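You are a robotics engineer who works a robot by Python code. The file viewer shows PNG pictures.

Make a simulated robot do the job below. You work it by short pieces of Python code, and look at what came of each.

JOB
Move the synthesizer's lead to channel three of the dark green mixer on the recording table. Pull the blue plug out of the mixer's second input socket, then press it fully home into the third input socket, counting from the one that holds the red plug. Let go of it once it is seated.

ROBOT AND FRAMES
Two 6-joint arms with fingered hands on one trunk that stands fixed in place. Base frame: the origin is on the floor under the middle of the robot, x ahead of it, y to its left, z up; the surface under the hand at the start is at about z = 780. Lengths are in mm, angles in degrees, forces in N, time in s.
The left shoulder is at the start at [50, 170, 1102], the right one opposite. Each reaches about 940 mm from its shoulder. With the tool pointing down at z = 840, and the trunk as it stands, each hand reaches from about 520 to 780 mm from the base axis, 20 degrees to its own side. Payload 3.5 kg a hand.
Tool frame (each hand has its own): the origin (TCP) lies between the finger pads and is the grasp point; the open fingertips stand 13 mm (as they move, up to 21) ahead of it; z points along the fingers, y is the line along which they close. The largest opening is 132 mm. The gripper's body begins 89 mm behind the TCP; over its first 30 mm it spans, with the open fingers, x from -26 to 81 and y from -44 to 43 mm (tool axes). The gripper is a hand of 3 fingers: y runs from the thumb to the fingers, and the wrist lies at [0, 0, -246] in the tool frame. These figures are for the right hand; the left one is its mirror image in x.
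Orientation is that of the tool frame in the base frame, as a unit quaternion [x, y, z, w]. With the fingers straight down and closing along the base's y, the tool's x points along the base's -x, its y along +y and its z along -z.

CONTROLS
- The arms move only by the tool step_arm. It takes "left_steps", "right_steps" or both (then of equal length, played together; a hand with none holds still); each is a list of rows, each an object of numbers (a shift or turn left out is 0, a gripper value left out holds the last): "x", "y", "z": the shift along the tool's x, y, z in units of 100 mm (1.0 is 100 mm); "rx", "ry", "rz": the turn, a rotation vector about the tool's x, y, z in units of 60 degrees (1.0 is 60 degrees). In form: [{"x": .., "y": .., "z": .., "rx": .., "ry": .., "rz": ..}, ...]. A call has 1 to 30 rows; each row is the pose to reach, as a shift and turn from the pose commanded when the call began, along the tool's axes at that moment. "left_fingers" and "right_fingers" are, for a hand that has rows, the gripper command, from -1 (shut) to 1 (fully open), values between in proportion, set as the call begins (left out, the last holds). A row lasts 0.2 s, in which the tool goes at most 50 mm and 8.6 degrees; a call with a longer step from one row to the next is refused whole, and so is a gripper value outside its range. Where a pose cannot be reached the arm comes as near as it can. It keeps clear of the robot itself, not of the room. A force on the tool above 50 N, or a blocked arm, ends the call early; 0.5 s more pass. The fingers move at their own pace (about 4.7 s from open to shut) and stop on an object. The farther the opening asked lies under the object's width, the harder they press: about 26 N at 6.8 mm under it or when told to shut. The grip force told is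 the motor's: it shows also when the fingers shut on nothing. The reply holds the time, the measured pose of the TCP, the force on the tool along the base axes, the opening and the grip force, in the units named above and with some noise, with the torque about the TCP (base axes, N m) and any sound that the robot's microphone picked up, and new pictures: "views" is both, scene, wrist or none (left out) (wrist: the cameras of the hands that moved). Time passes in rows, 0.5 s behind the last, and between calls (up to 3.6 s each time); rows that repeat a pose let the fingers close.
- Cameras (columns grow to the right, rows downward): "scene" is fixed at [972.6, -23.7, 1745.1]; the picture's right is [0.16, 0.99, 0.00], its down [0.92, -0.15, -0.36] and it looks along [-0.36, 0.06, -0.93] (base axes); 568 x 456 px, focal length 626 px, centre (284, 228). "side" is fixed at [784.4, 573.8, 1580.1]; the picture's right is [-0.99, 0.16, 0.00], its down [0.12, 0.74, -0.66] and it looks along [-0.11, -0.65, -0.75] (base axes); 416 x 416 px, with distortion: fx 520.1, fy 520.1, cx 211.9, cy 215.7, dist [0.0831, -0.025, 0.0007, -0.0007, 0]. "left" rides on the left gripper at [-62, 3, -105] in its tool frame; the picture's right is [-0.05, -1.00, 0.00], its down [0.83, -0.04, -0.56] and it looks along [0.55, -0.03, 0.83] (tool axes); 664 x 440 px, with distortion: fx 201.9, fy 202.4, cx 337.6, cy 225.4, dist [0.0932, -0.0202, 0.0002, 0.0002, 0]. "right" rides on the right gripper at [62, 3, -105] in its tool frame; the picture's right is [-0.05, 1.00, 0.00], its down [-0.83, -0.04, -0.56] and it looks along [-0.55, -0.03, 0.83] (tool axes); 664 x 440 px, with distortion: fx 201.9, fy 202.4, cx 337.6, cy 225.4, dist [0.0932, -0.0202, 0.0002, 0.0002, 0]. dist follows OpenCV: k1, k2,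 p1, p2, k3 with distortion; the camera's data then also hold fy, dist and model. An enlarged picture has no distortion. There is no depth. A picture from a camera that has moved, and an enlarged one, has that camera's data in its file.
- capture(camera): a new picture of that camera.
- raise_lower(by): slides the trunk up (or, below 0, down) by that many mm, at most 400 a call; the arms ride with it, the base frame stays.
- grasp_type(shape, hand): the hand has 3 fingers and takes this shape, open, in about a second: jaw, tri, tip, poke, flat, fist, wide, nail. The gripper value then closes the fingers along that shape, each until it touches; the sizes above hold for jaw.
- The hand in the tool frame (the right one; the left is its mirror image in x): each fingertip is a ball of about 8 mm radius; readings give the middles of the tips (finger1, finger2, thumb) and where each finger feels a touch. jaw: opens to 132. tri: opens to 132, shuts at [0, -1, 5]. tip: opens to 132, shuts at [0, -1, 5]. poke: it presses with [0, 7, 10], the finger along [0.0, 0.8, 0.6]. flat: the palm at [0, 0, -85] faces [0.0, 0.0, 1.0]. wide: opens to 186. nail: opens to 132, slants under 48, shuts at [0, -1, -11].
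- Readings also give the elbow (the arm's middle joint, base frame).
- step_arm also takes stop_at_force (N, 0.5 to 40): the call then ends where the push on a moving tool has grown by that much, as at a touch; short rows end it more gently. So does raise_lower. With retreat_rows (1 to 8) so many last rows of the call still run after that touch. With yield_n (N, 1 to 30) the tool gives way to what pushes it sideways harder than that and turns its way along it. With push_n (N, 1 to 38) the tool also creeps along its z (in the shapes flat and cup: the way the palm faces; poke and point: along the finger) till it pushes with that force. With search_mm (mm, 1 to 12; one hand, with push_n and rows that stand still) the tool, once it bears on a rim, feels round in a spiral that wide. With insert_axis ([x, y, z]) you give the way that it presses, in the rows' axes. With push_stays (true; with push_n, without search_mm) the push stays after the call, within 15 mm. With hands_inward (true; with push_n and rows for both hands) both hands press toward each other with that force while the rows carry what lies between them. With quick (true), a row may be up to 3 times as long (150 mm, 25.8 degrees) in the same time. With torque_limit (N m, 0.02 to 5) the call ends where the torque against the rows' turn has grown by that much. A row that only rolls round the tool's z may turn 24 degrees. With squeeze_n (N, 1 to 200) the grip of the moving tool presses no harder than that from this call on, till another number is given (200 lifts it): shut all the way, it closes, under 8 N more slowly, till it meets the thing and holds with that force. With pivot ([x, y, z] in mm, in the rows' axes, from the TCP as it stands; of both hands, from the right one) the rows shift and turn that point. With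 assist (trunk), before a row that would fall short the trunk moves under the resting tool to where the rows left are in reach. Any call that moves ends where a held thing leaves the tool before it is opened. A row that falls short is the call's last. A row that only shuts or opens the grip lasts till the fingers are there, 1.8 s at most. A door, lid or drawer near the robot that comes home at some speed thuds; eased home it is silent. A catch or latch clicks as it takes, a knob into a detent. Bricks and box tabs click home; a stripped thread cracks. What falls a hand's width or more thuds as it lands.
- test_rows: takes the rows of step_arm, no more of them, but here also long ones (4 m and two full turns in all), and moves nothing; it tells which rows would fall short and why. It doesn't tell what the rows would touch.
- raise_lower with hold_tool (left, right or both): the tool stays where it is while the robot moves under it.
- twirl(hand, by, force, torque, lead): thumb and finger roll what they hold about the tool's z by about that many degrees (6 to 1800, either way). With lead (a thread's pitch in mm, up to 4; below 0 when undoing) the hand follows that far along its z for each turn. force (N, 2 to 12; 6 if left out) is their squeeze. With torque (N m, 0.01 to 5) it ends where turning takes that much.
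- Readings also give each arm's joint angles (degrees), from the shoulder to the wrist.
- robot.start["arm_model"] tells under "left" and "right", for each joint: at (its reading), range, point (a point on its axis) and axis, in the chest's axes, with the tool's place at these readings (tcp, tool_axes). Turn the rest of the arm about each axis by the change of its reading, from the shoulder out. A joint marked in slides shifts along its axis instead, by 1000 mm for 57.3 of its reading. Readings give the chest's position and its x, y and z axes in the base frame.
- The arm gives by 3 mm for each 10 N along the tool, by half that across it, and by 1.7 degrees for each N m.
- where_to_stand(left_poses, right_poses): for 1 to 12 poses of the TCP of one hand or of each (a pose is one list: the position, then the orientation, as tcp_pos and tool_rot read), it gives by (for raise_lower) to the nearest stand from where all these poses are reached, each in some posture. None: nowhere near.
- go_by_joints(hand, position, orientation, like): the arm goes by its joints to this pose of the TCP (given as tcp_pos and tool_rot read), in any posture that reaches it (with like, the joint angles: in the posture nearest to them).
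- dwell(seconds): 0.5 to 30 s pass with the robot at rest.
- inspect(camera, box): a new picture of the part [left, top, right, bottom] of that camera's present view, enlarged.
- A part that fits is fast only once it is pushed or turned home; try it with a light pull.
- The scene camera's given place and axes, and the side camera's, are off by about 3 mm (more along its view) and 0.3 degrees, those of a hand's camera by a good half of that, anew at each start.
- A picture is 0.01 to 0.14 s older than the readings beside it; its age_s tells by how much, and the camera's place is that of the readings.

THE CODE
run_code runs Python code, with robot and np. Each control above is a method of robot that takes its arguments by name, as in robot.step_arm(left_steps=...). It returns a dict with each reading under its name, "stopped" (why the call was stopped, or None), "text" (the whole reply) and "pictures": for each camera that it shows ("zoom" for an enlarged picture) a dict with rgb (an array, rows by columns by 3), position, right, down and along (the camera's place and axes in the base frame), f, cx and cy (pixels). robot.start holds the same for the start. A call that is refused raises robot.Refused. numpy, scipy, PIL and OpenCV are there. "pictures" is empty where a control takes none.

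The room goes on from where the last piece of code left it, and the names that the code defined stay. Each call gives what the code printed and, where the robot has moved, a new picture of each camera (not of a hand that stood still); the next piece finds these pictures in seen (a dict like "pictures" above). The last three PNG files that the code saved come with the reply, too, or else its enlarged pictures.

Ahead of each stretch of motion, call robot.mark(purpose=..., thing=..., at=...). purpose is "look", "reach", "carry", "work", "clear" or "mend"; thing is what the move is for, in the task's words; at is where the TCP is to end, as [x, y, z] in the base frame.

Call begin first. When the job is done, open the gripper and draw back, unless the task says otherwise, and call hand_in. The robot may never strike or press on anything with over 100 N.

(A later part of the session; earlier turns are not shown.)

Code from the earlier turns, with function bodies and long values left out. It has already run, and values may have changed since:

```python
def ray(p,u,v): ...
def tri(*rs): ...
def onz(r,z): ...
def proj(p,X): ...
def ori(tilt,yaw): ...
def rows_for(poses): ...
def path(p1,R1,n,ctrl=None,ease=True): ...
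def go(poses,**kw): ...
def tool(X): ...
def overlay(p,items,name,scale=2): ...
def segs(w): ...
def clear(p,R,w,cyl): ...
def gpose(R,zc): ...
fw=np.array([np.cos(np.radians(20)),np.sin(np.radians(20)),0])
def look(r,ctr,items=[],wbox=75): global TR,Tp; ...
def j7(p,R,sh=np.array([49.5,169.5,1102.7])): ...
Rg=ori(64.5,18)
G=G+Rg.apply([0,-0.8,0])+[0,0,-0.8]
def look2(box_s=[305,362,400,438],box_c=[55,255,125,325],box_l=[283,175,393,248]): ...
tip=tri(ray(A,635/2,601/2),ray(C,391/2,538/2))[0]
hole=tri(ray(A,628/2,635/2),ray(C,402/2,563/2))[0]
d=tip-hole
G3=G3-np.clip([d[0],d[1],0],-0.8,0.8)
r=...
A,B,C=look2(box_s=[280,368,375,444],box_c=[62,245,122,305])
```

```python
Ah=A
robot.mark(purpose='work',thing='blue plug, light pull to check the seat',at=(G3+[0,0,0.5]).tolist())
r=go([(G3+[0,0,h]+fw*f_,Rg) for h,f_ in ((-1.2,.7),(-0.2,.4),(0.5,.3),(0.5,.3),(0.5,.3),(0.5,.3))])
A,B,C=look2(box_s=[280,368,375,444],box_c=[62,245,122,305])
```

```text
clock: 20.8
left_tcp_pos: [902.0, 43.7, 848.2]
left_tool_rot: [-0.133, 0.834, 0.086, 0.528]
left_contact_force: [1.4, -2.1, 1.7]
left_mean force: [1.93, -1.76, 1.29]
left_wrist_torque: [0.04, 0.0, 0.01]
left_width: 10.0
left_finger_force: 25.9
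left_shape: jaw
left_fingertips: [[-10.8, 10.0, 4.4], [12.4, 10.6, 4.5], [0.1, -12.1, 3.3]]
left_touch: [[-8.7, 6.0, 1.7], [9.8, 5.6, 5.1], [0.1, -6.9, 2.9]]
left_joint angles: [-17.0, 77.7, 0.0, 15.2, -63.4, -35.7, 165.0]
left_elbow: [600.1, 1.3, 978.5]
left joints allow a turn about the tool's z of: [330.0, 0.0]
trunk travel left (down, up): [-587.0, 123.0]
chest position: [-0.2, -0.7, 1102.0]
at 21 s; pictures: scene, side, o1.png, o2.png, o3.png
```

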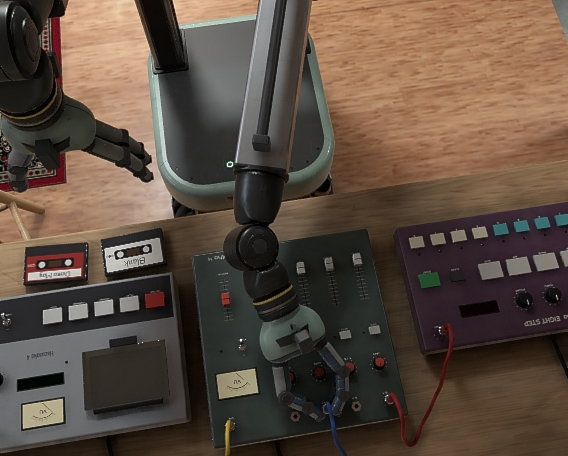

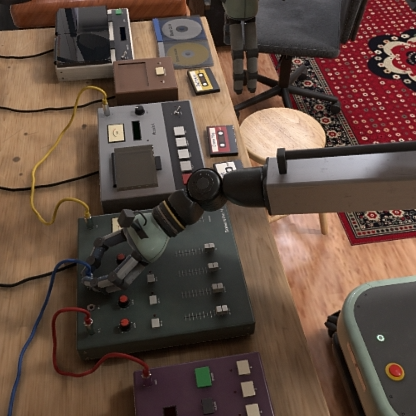

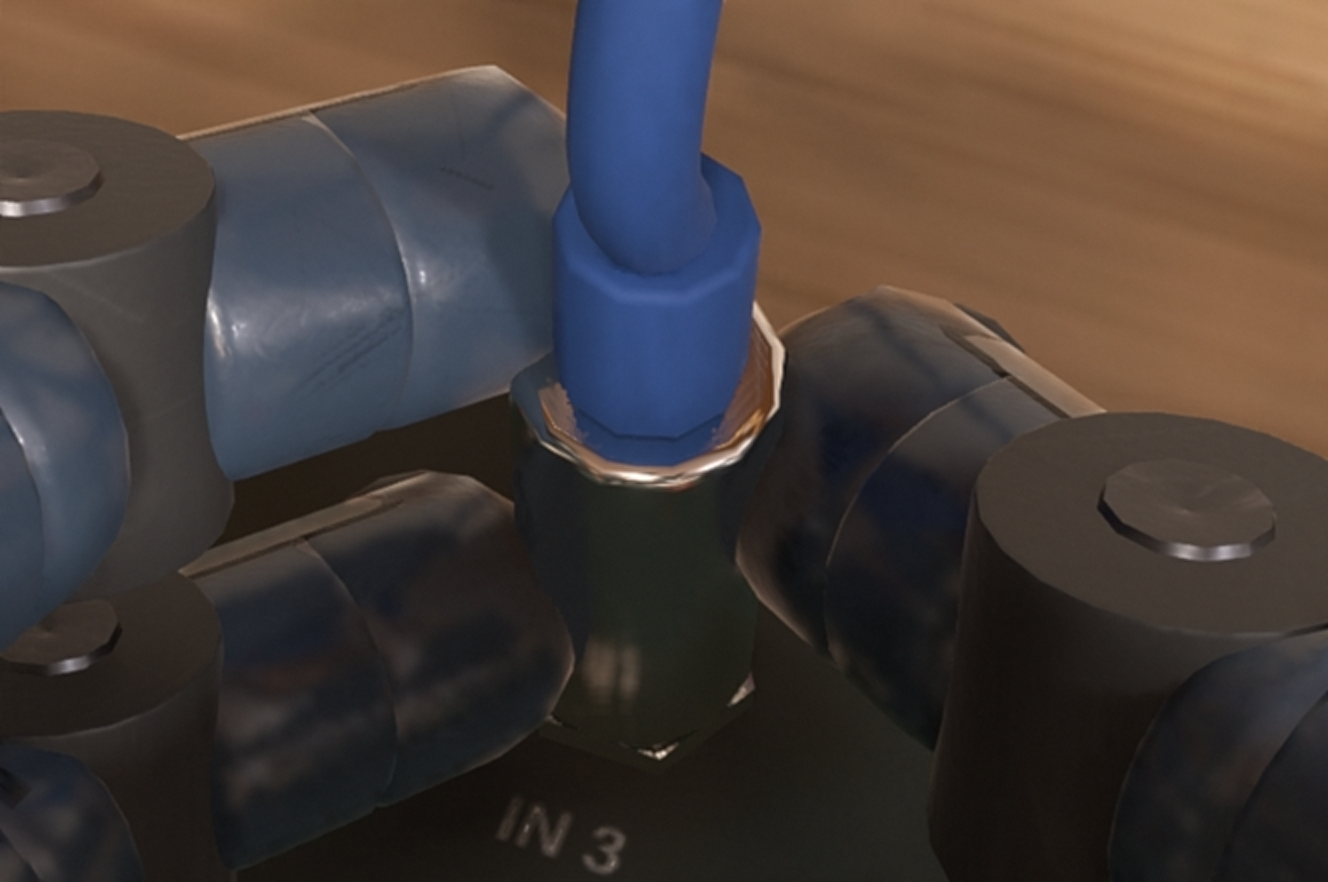

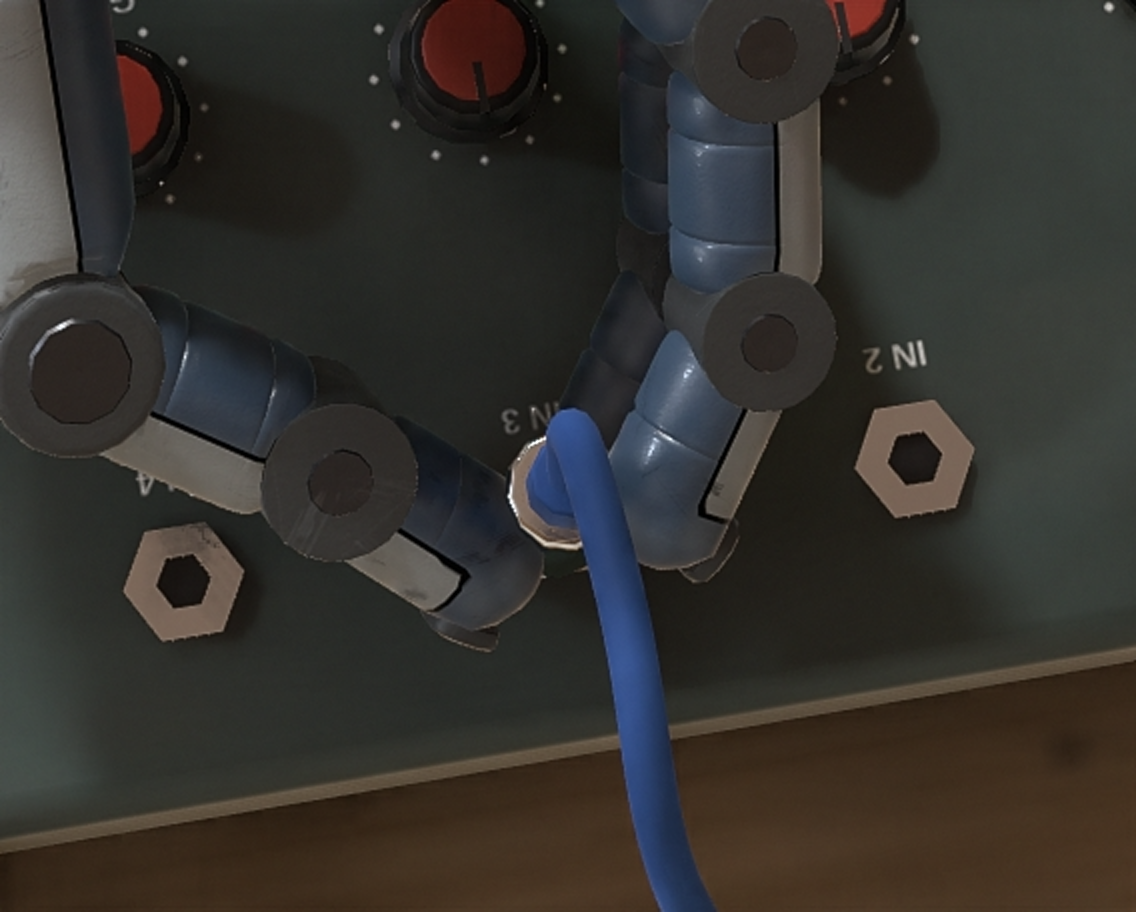

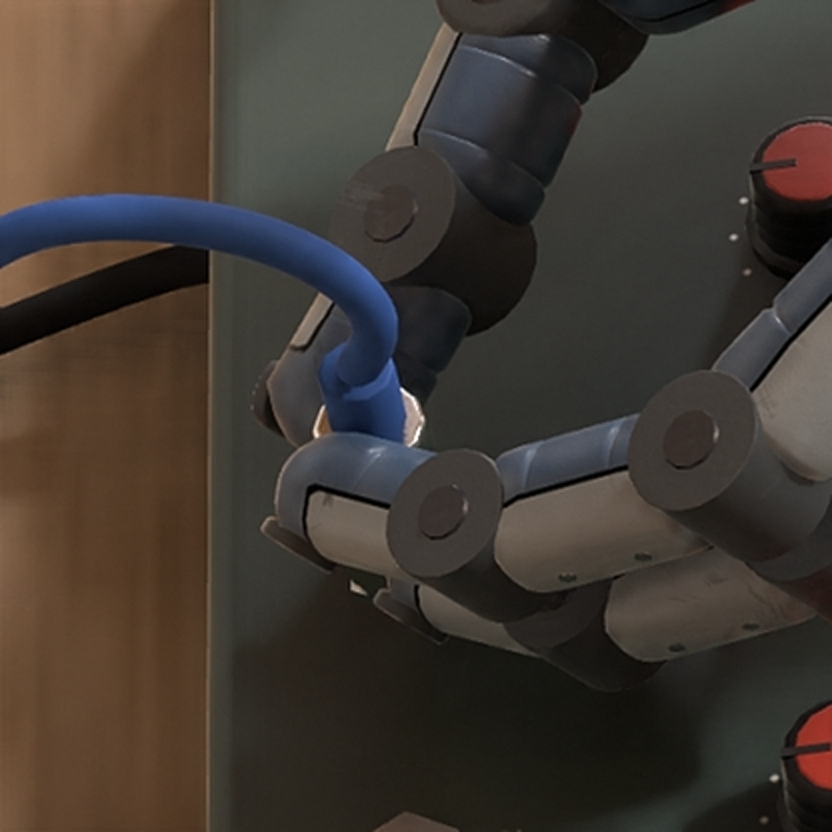

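```python
robot.mark(purpose='work',thing='blue plug, light pull to check the seat',at=(G3+[0,0,2.3]).tolist())
r=go([(G3+[0,0,h]+fw*.3,Rg) for h in (1.4,2.3,2.3,2.3,2.3)],stop_at_force=5.5)
print(r['stopped'])
A,B,C=look2(box_s=[280,368,375,444],box_c=[62,245,122,305])
```

```text
clock: 22.0
left_tcp_pos: [901.6, 41.3, 849.7]
left_tool_rot: [-0.133, 0.835, 0.086, 0.527]
left_contact_force: [0.8, -0.2, -4.1]
left_mean force: [1.75, -0.73, -3.25]
left_wrist_torque: [0.03, 0.04, -0.02]
left_width: 10.0
left_finger_force: 25.9
left_shape: jaw
left_fingertips: [[-10.8, 10.0, 4.4], [12.4, 10.6, 4.5], [0.1, -12.1, 3.3]]
left_touch: [[-9.1, 5.8, 2.2], [10.0, 6.2, 6.6], [-0.3, -6.0, 2.8]]
left_joint angles: [-17.1, 77.8, 0.0, 15.2, -63.2, -35.9, 164.9]
left_elbow: [593.0, 2.4, 978.2]
left joints allow a turn about the tool's z of: [330.0, 0.0]
trunk travel left (down, up): [-587.0, 123.0]
chest position: [1.5, 0.3, 1100.4]
None
at 22 s; pictures: scene, side, o1.png, o2.png, o3.png
```

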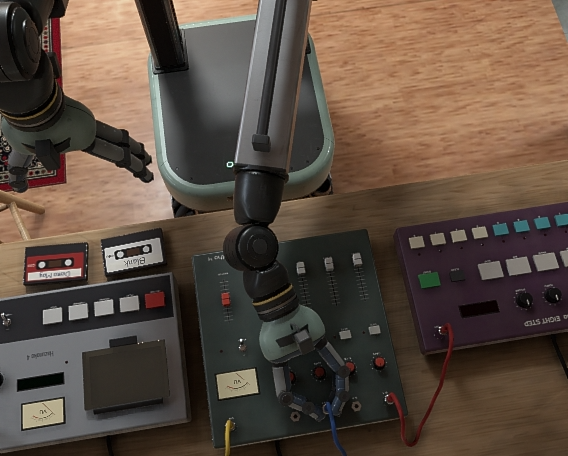

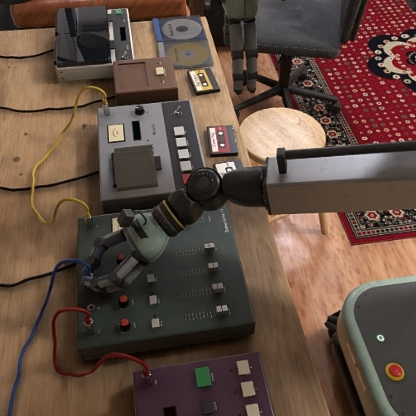

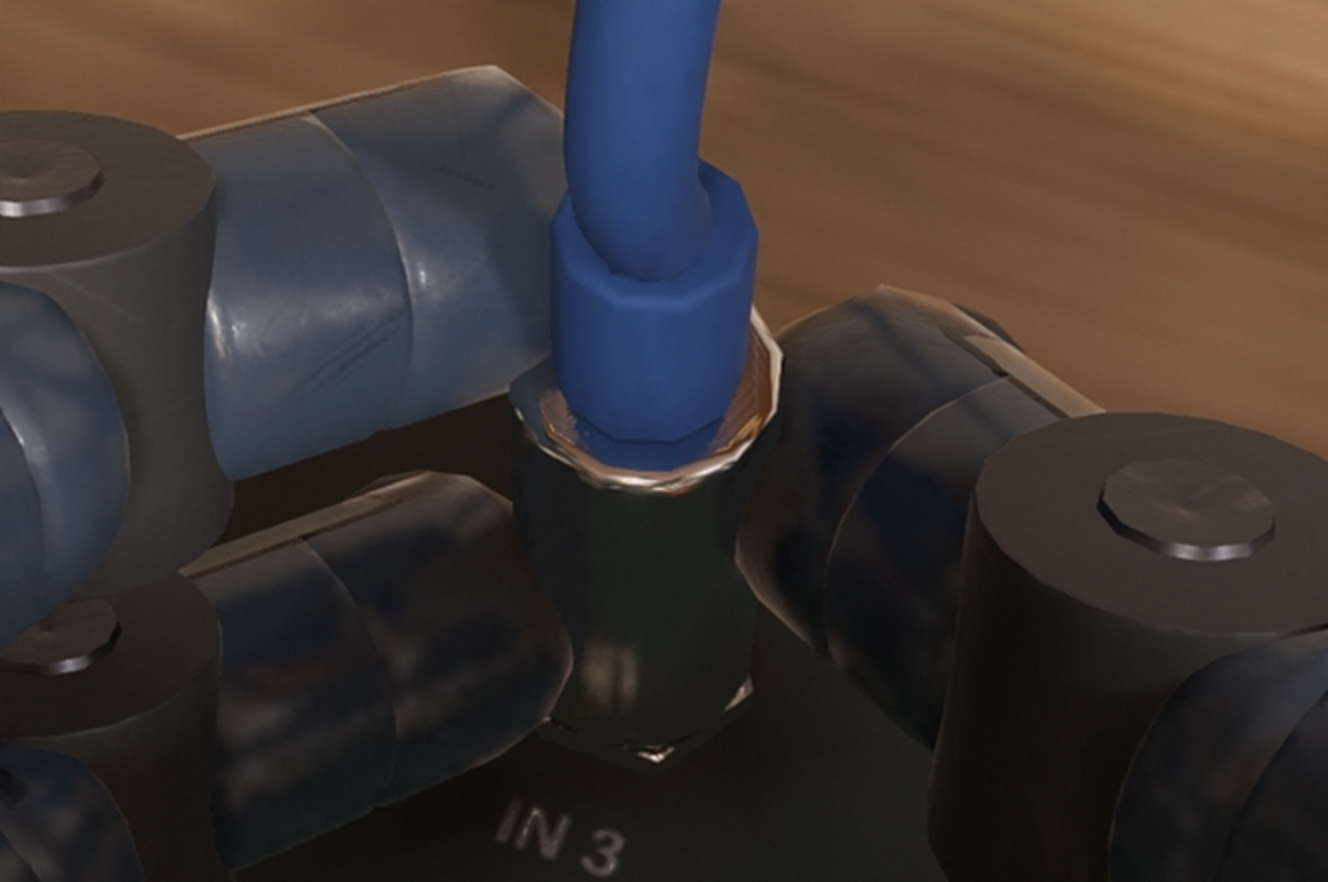

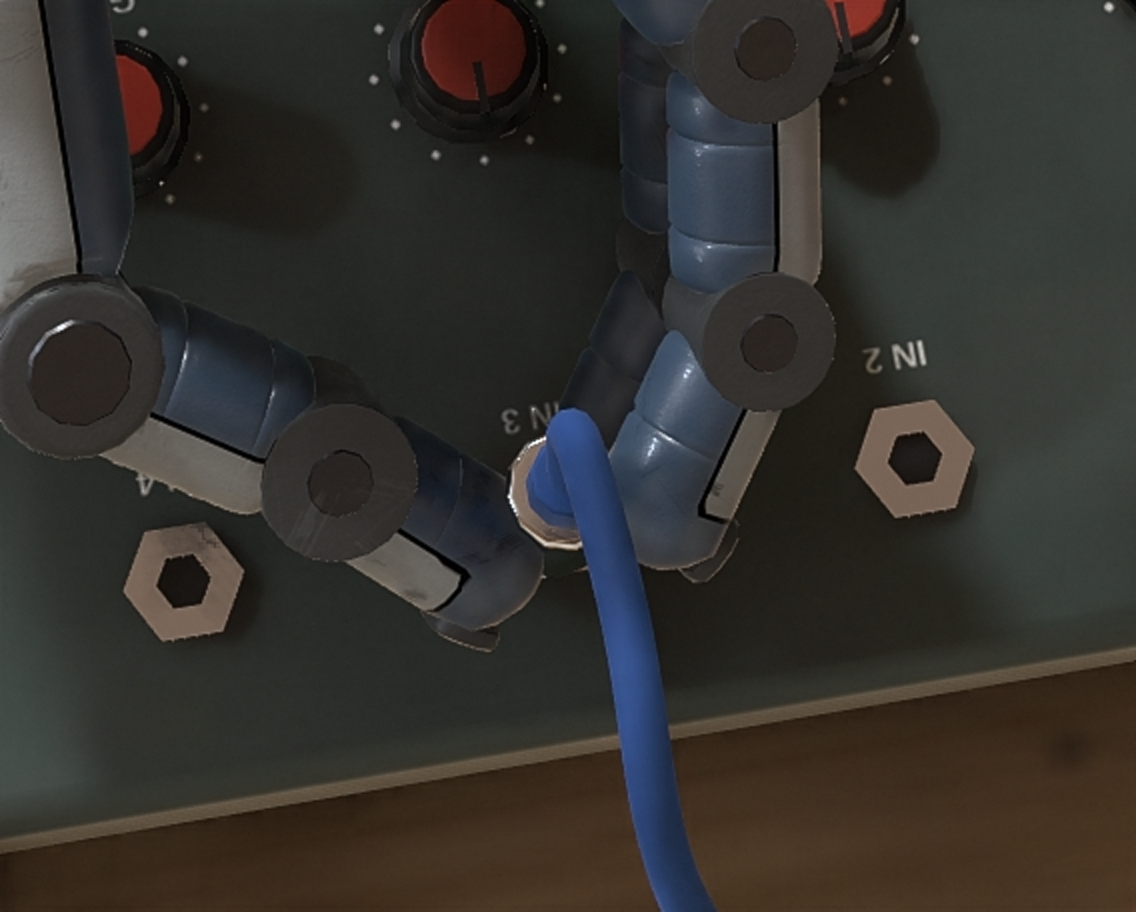

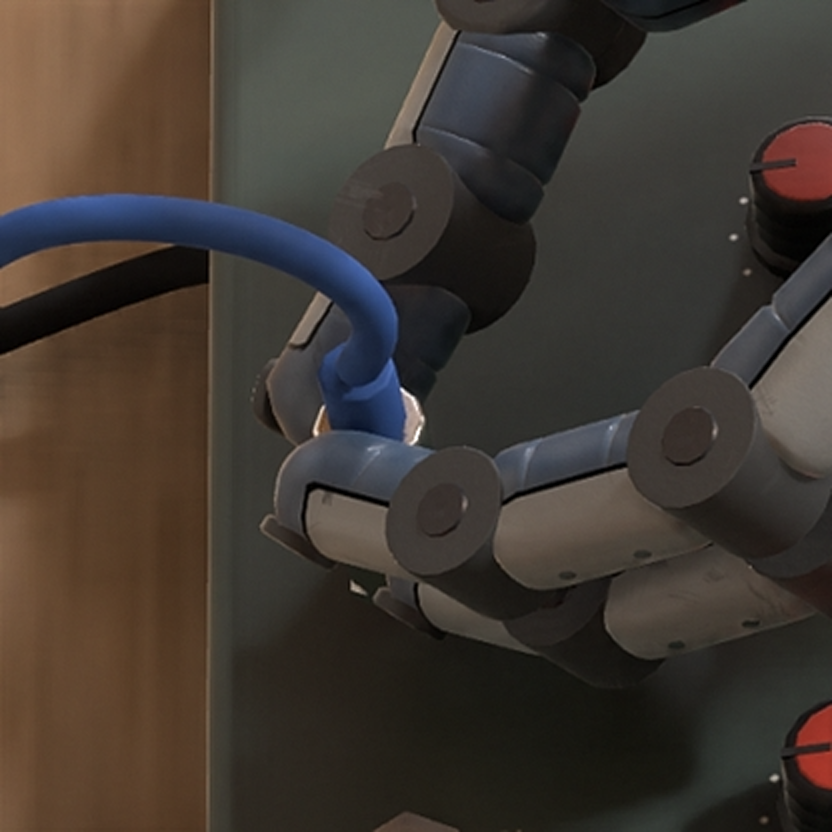

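```python
end=G3-fw*120+[0,0,125]
robot.mark(purpose='clear',thing='blue plug',at=end.tolist())
r=go([(G3+[0,0,1.5]+fw*.3,Rg)]*2,left_fingers=-1+60/132)
assert r['left_width']>22
r=go(path(end,ori(62,10),10,ctrl=G3-fw*60+[0,0,42]))
A,B,C=look2(box_l=[270,170,410,263],box_s=[290,365,405,457-1],box_c=[60,255,140,335])
```

```text
clock: 23.8
left_tcp_pos: [900.5, 44.3, 850.0]
left_tool_rot: [-0.133, 0.834, 0.086, 0.528]
left_contact_force: [0.0, -1.0, 0.2]
left_wrist_torque: [-0.01, 0.0, 0.02]
left_width: 32.0
left_finger_force: 0.1
left_shape: jaw
left_fingertips: [[-11.7, 23.2, 5.8], [11.8, 23.5, 4.5], [-0.4, -23.4, 4.1]]
left_joint angles: [-17.0, 77.8, 0.0, 15.2, -63.3, -35.8, 165.0]
left_elbow: [596.1, 4.8, 979.6]
left joints allow a turn about the tool's z of: [330.0, 0.0]
trunk travel left (down, up): [-587.0, 123.0]
chest position: [1.0, 0.3, 1100.4]
clock: 26.3
left_tcp_pos: [788.3, 3.3, 973.0]
left_tool_rot: [-0.075, 0.855, 0.049, 0.512]
left_contact_force: [0.0, -0.4, 0.1]
left_wrist_torque: [0.0, 0.01, -0.02]
left_width: 32.1
left_finger_force: 0.1
left_shape: jaw
left_fingertips: [[-11.7, 23.2, 5.8], [11.8, 23.5, 4.5], [-0.4, -23.4, 4.1]]
left_joint angles: [-21.4, 88.7, 0.0, 8.2, -45.7, -40.5, 143.7]
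left_elbow: [482.4, 0.4, 1092.0]
left joints allow a turn about the tool's z of: [310.0, -30.0]
trunk travel left (down, up): [-587.0, 123.0]
chest position: [0.7, -0.3, 1101.4]
at 26 s; pictures: scene, left, side, o1.png, o2.png, o3.png
```

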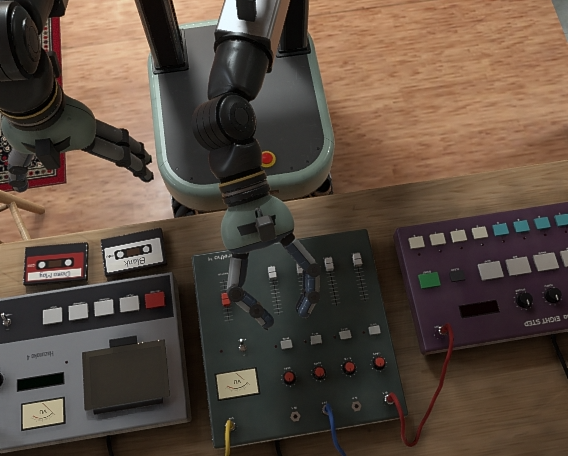

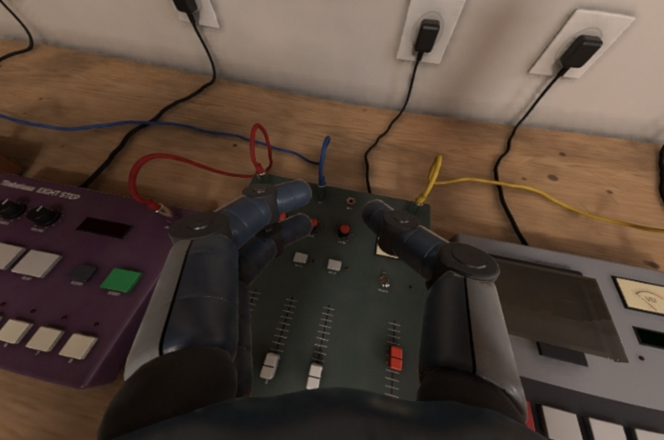

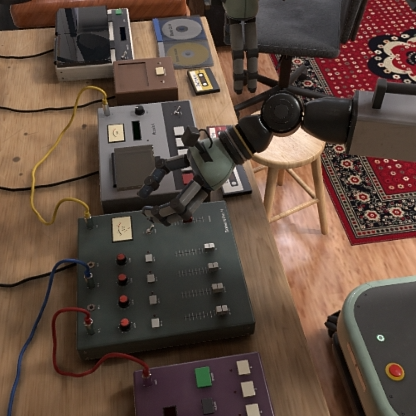

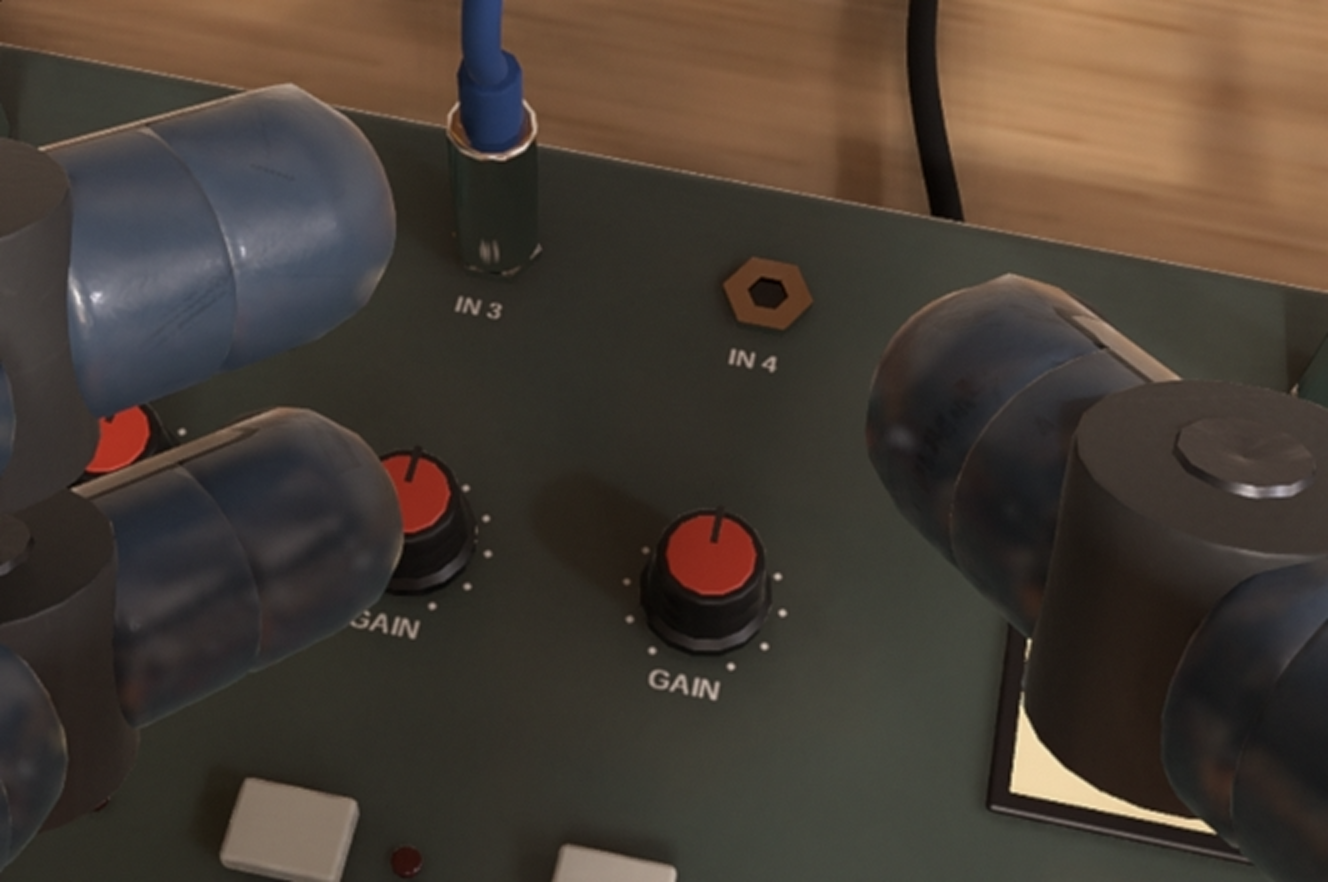

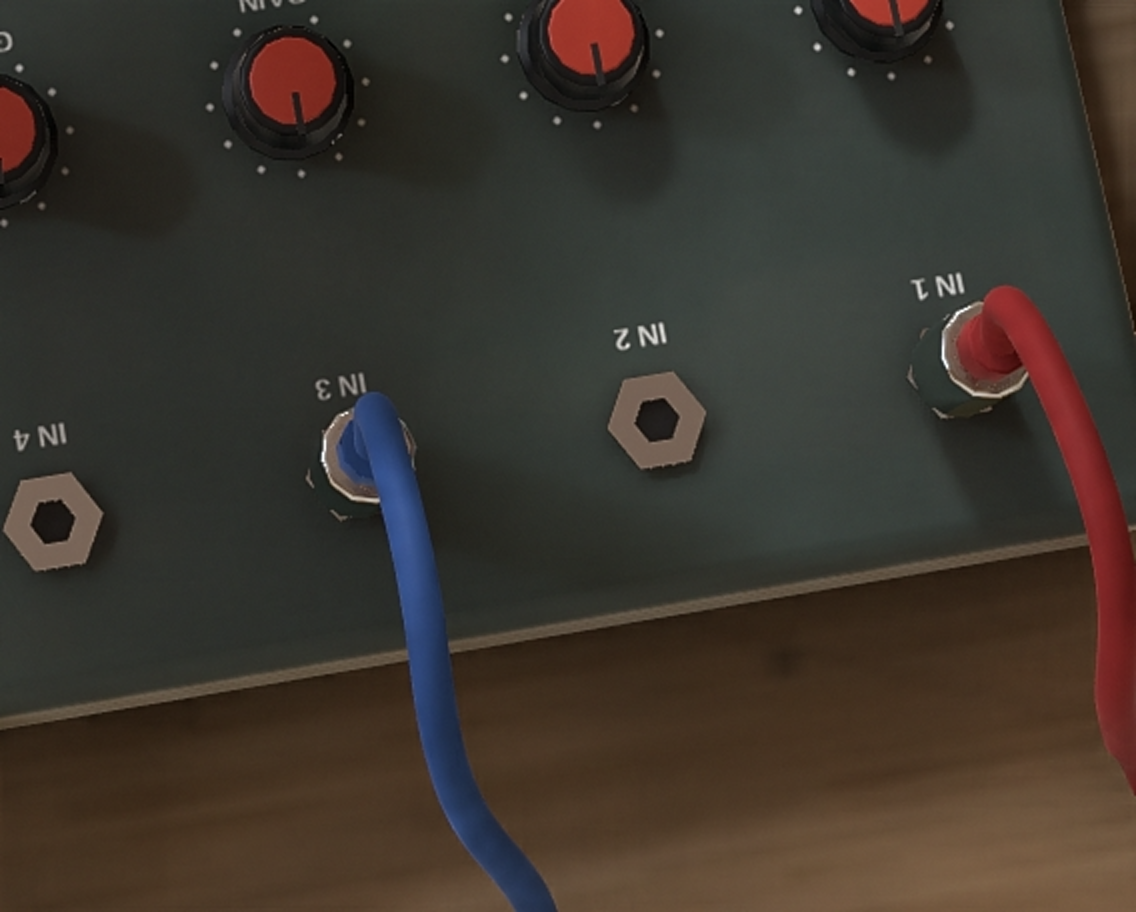

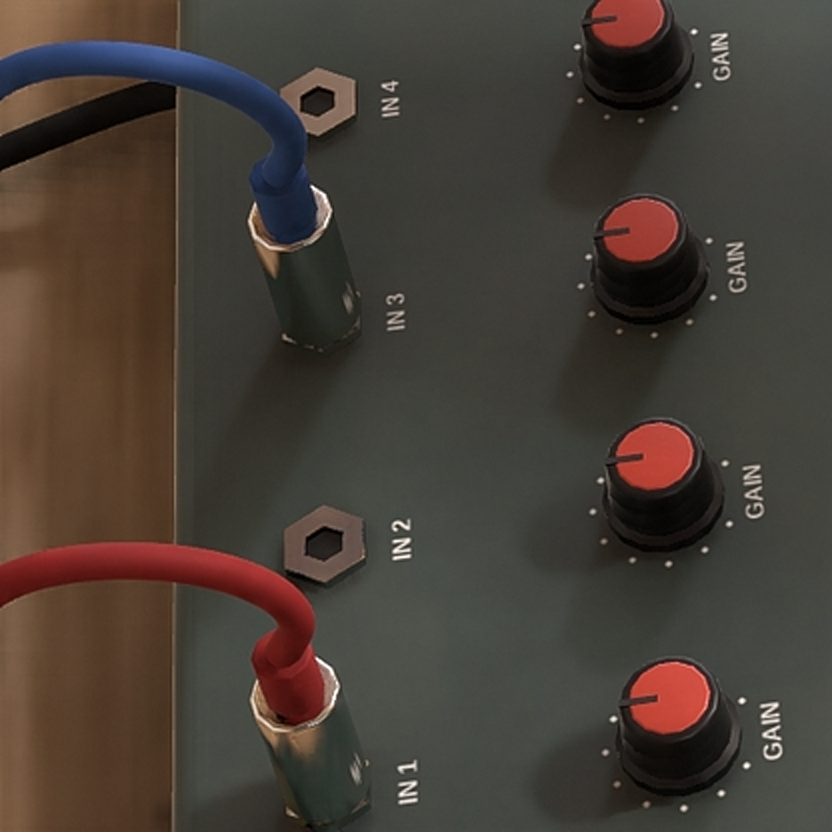

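```python
print('blue',tri(ray(B,367/2,455/2),ray(C,290/2,217/2)),'red',tri(ray(B,988/2,351/2),ray(C,296/2,695/2)))
```

```text
blue (array([905.86,  46.84, 855.32]), [0.44, 0.44]) red (array([905.76, 134.87, 855.59]), [0.57, 0.57])
at 26 s; pictures: none, as the robot has not moved
```

Request:
hand_in()

```text
Handed in.
```

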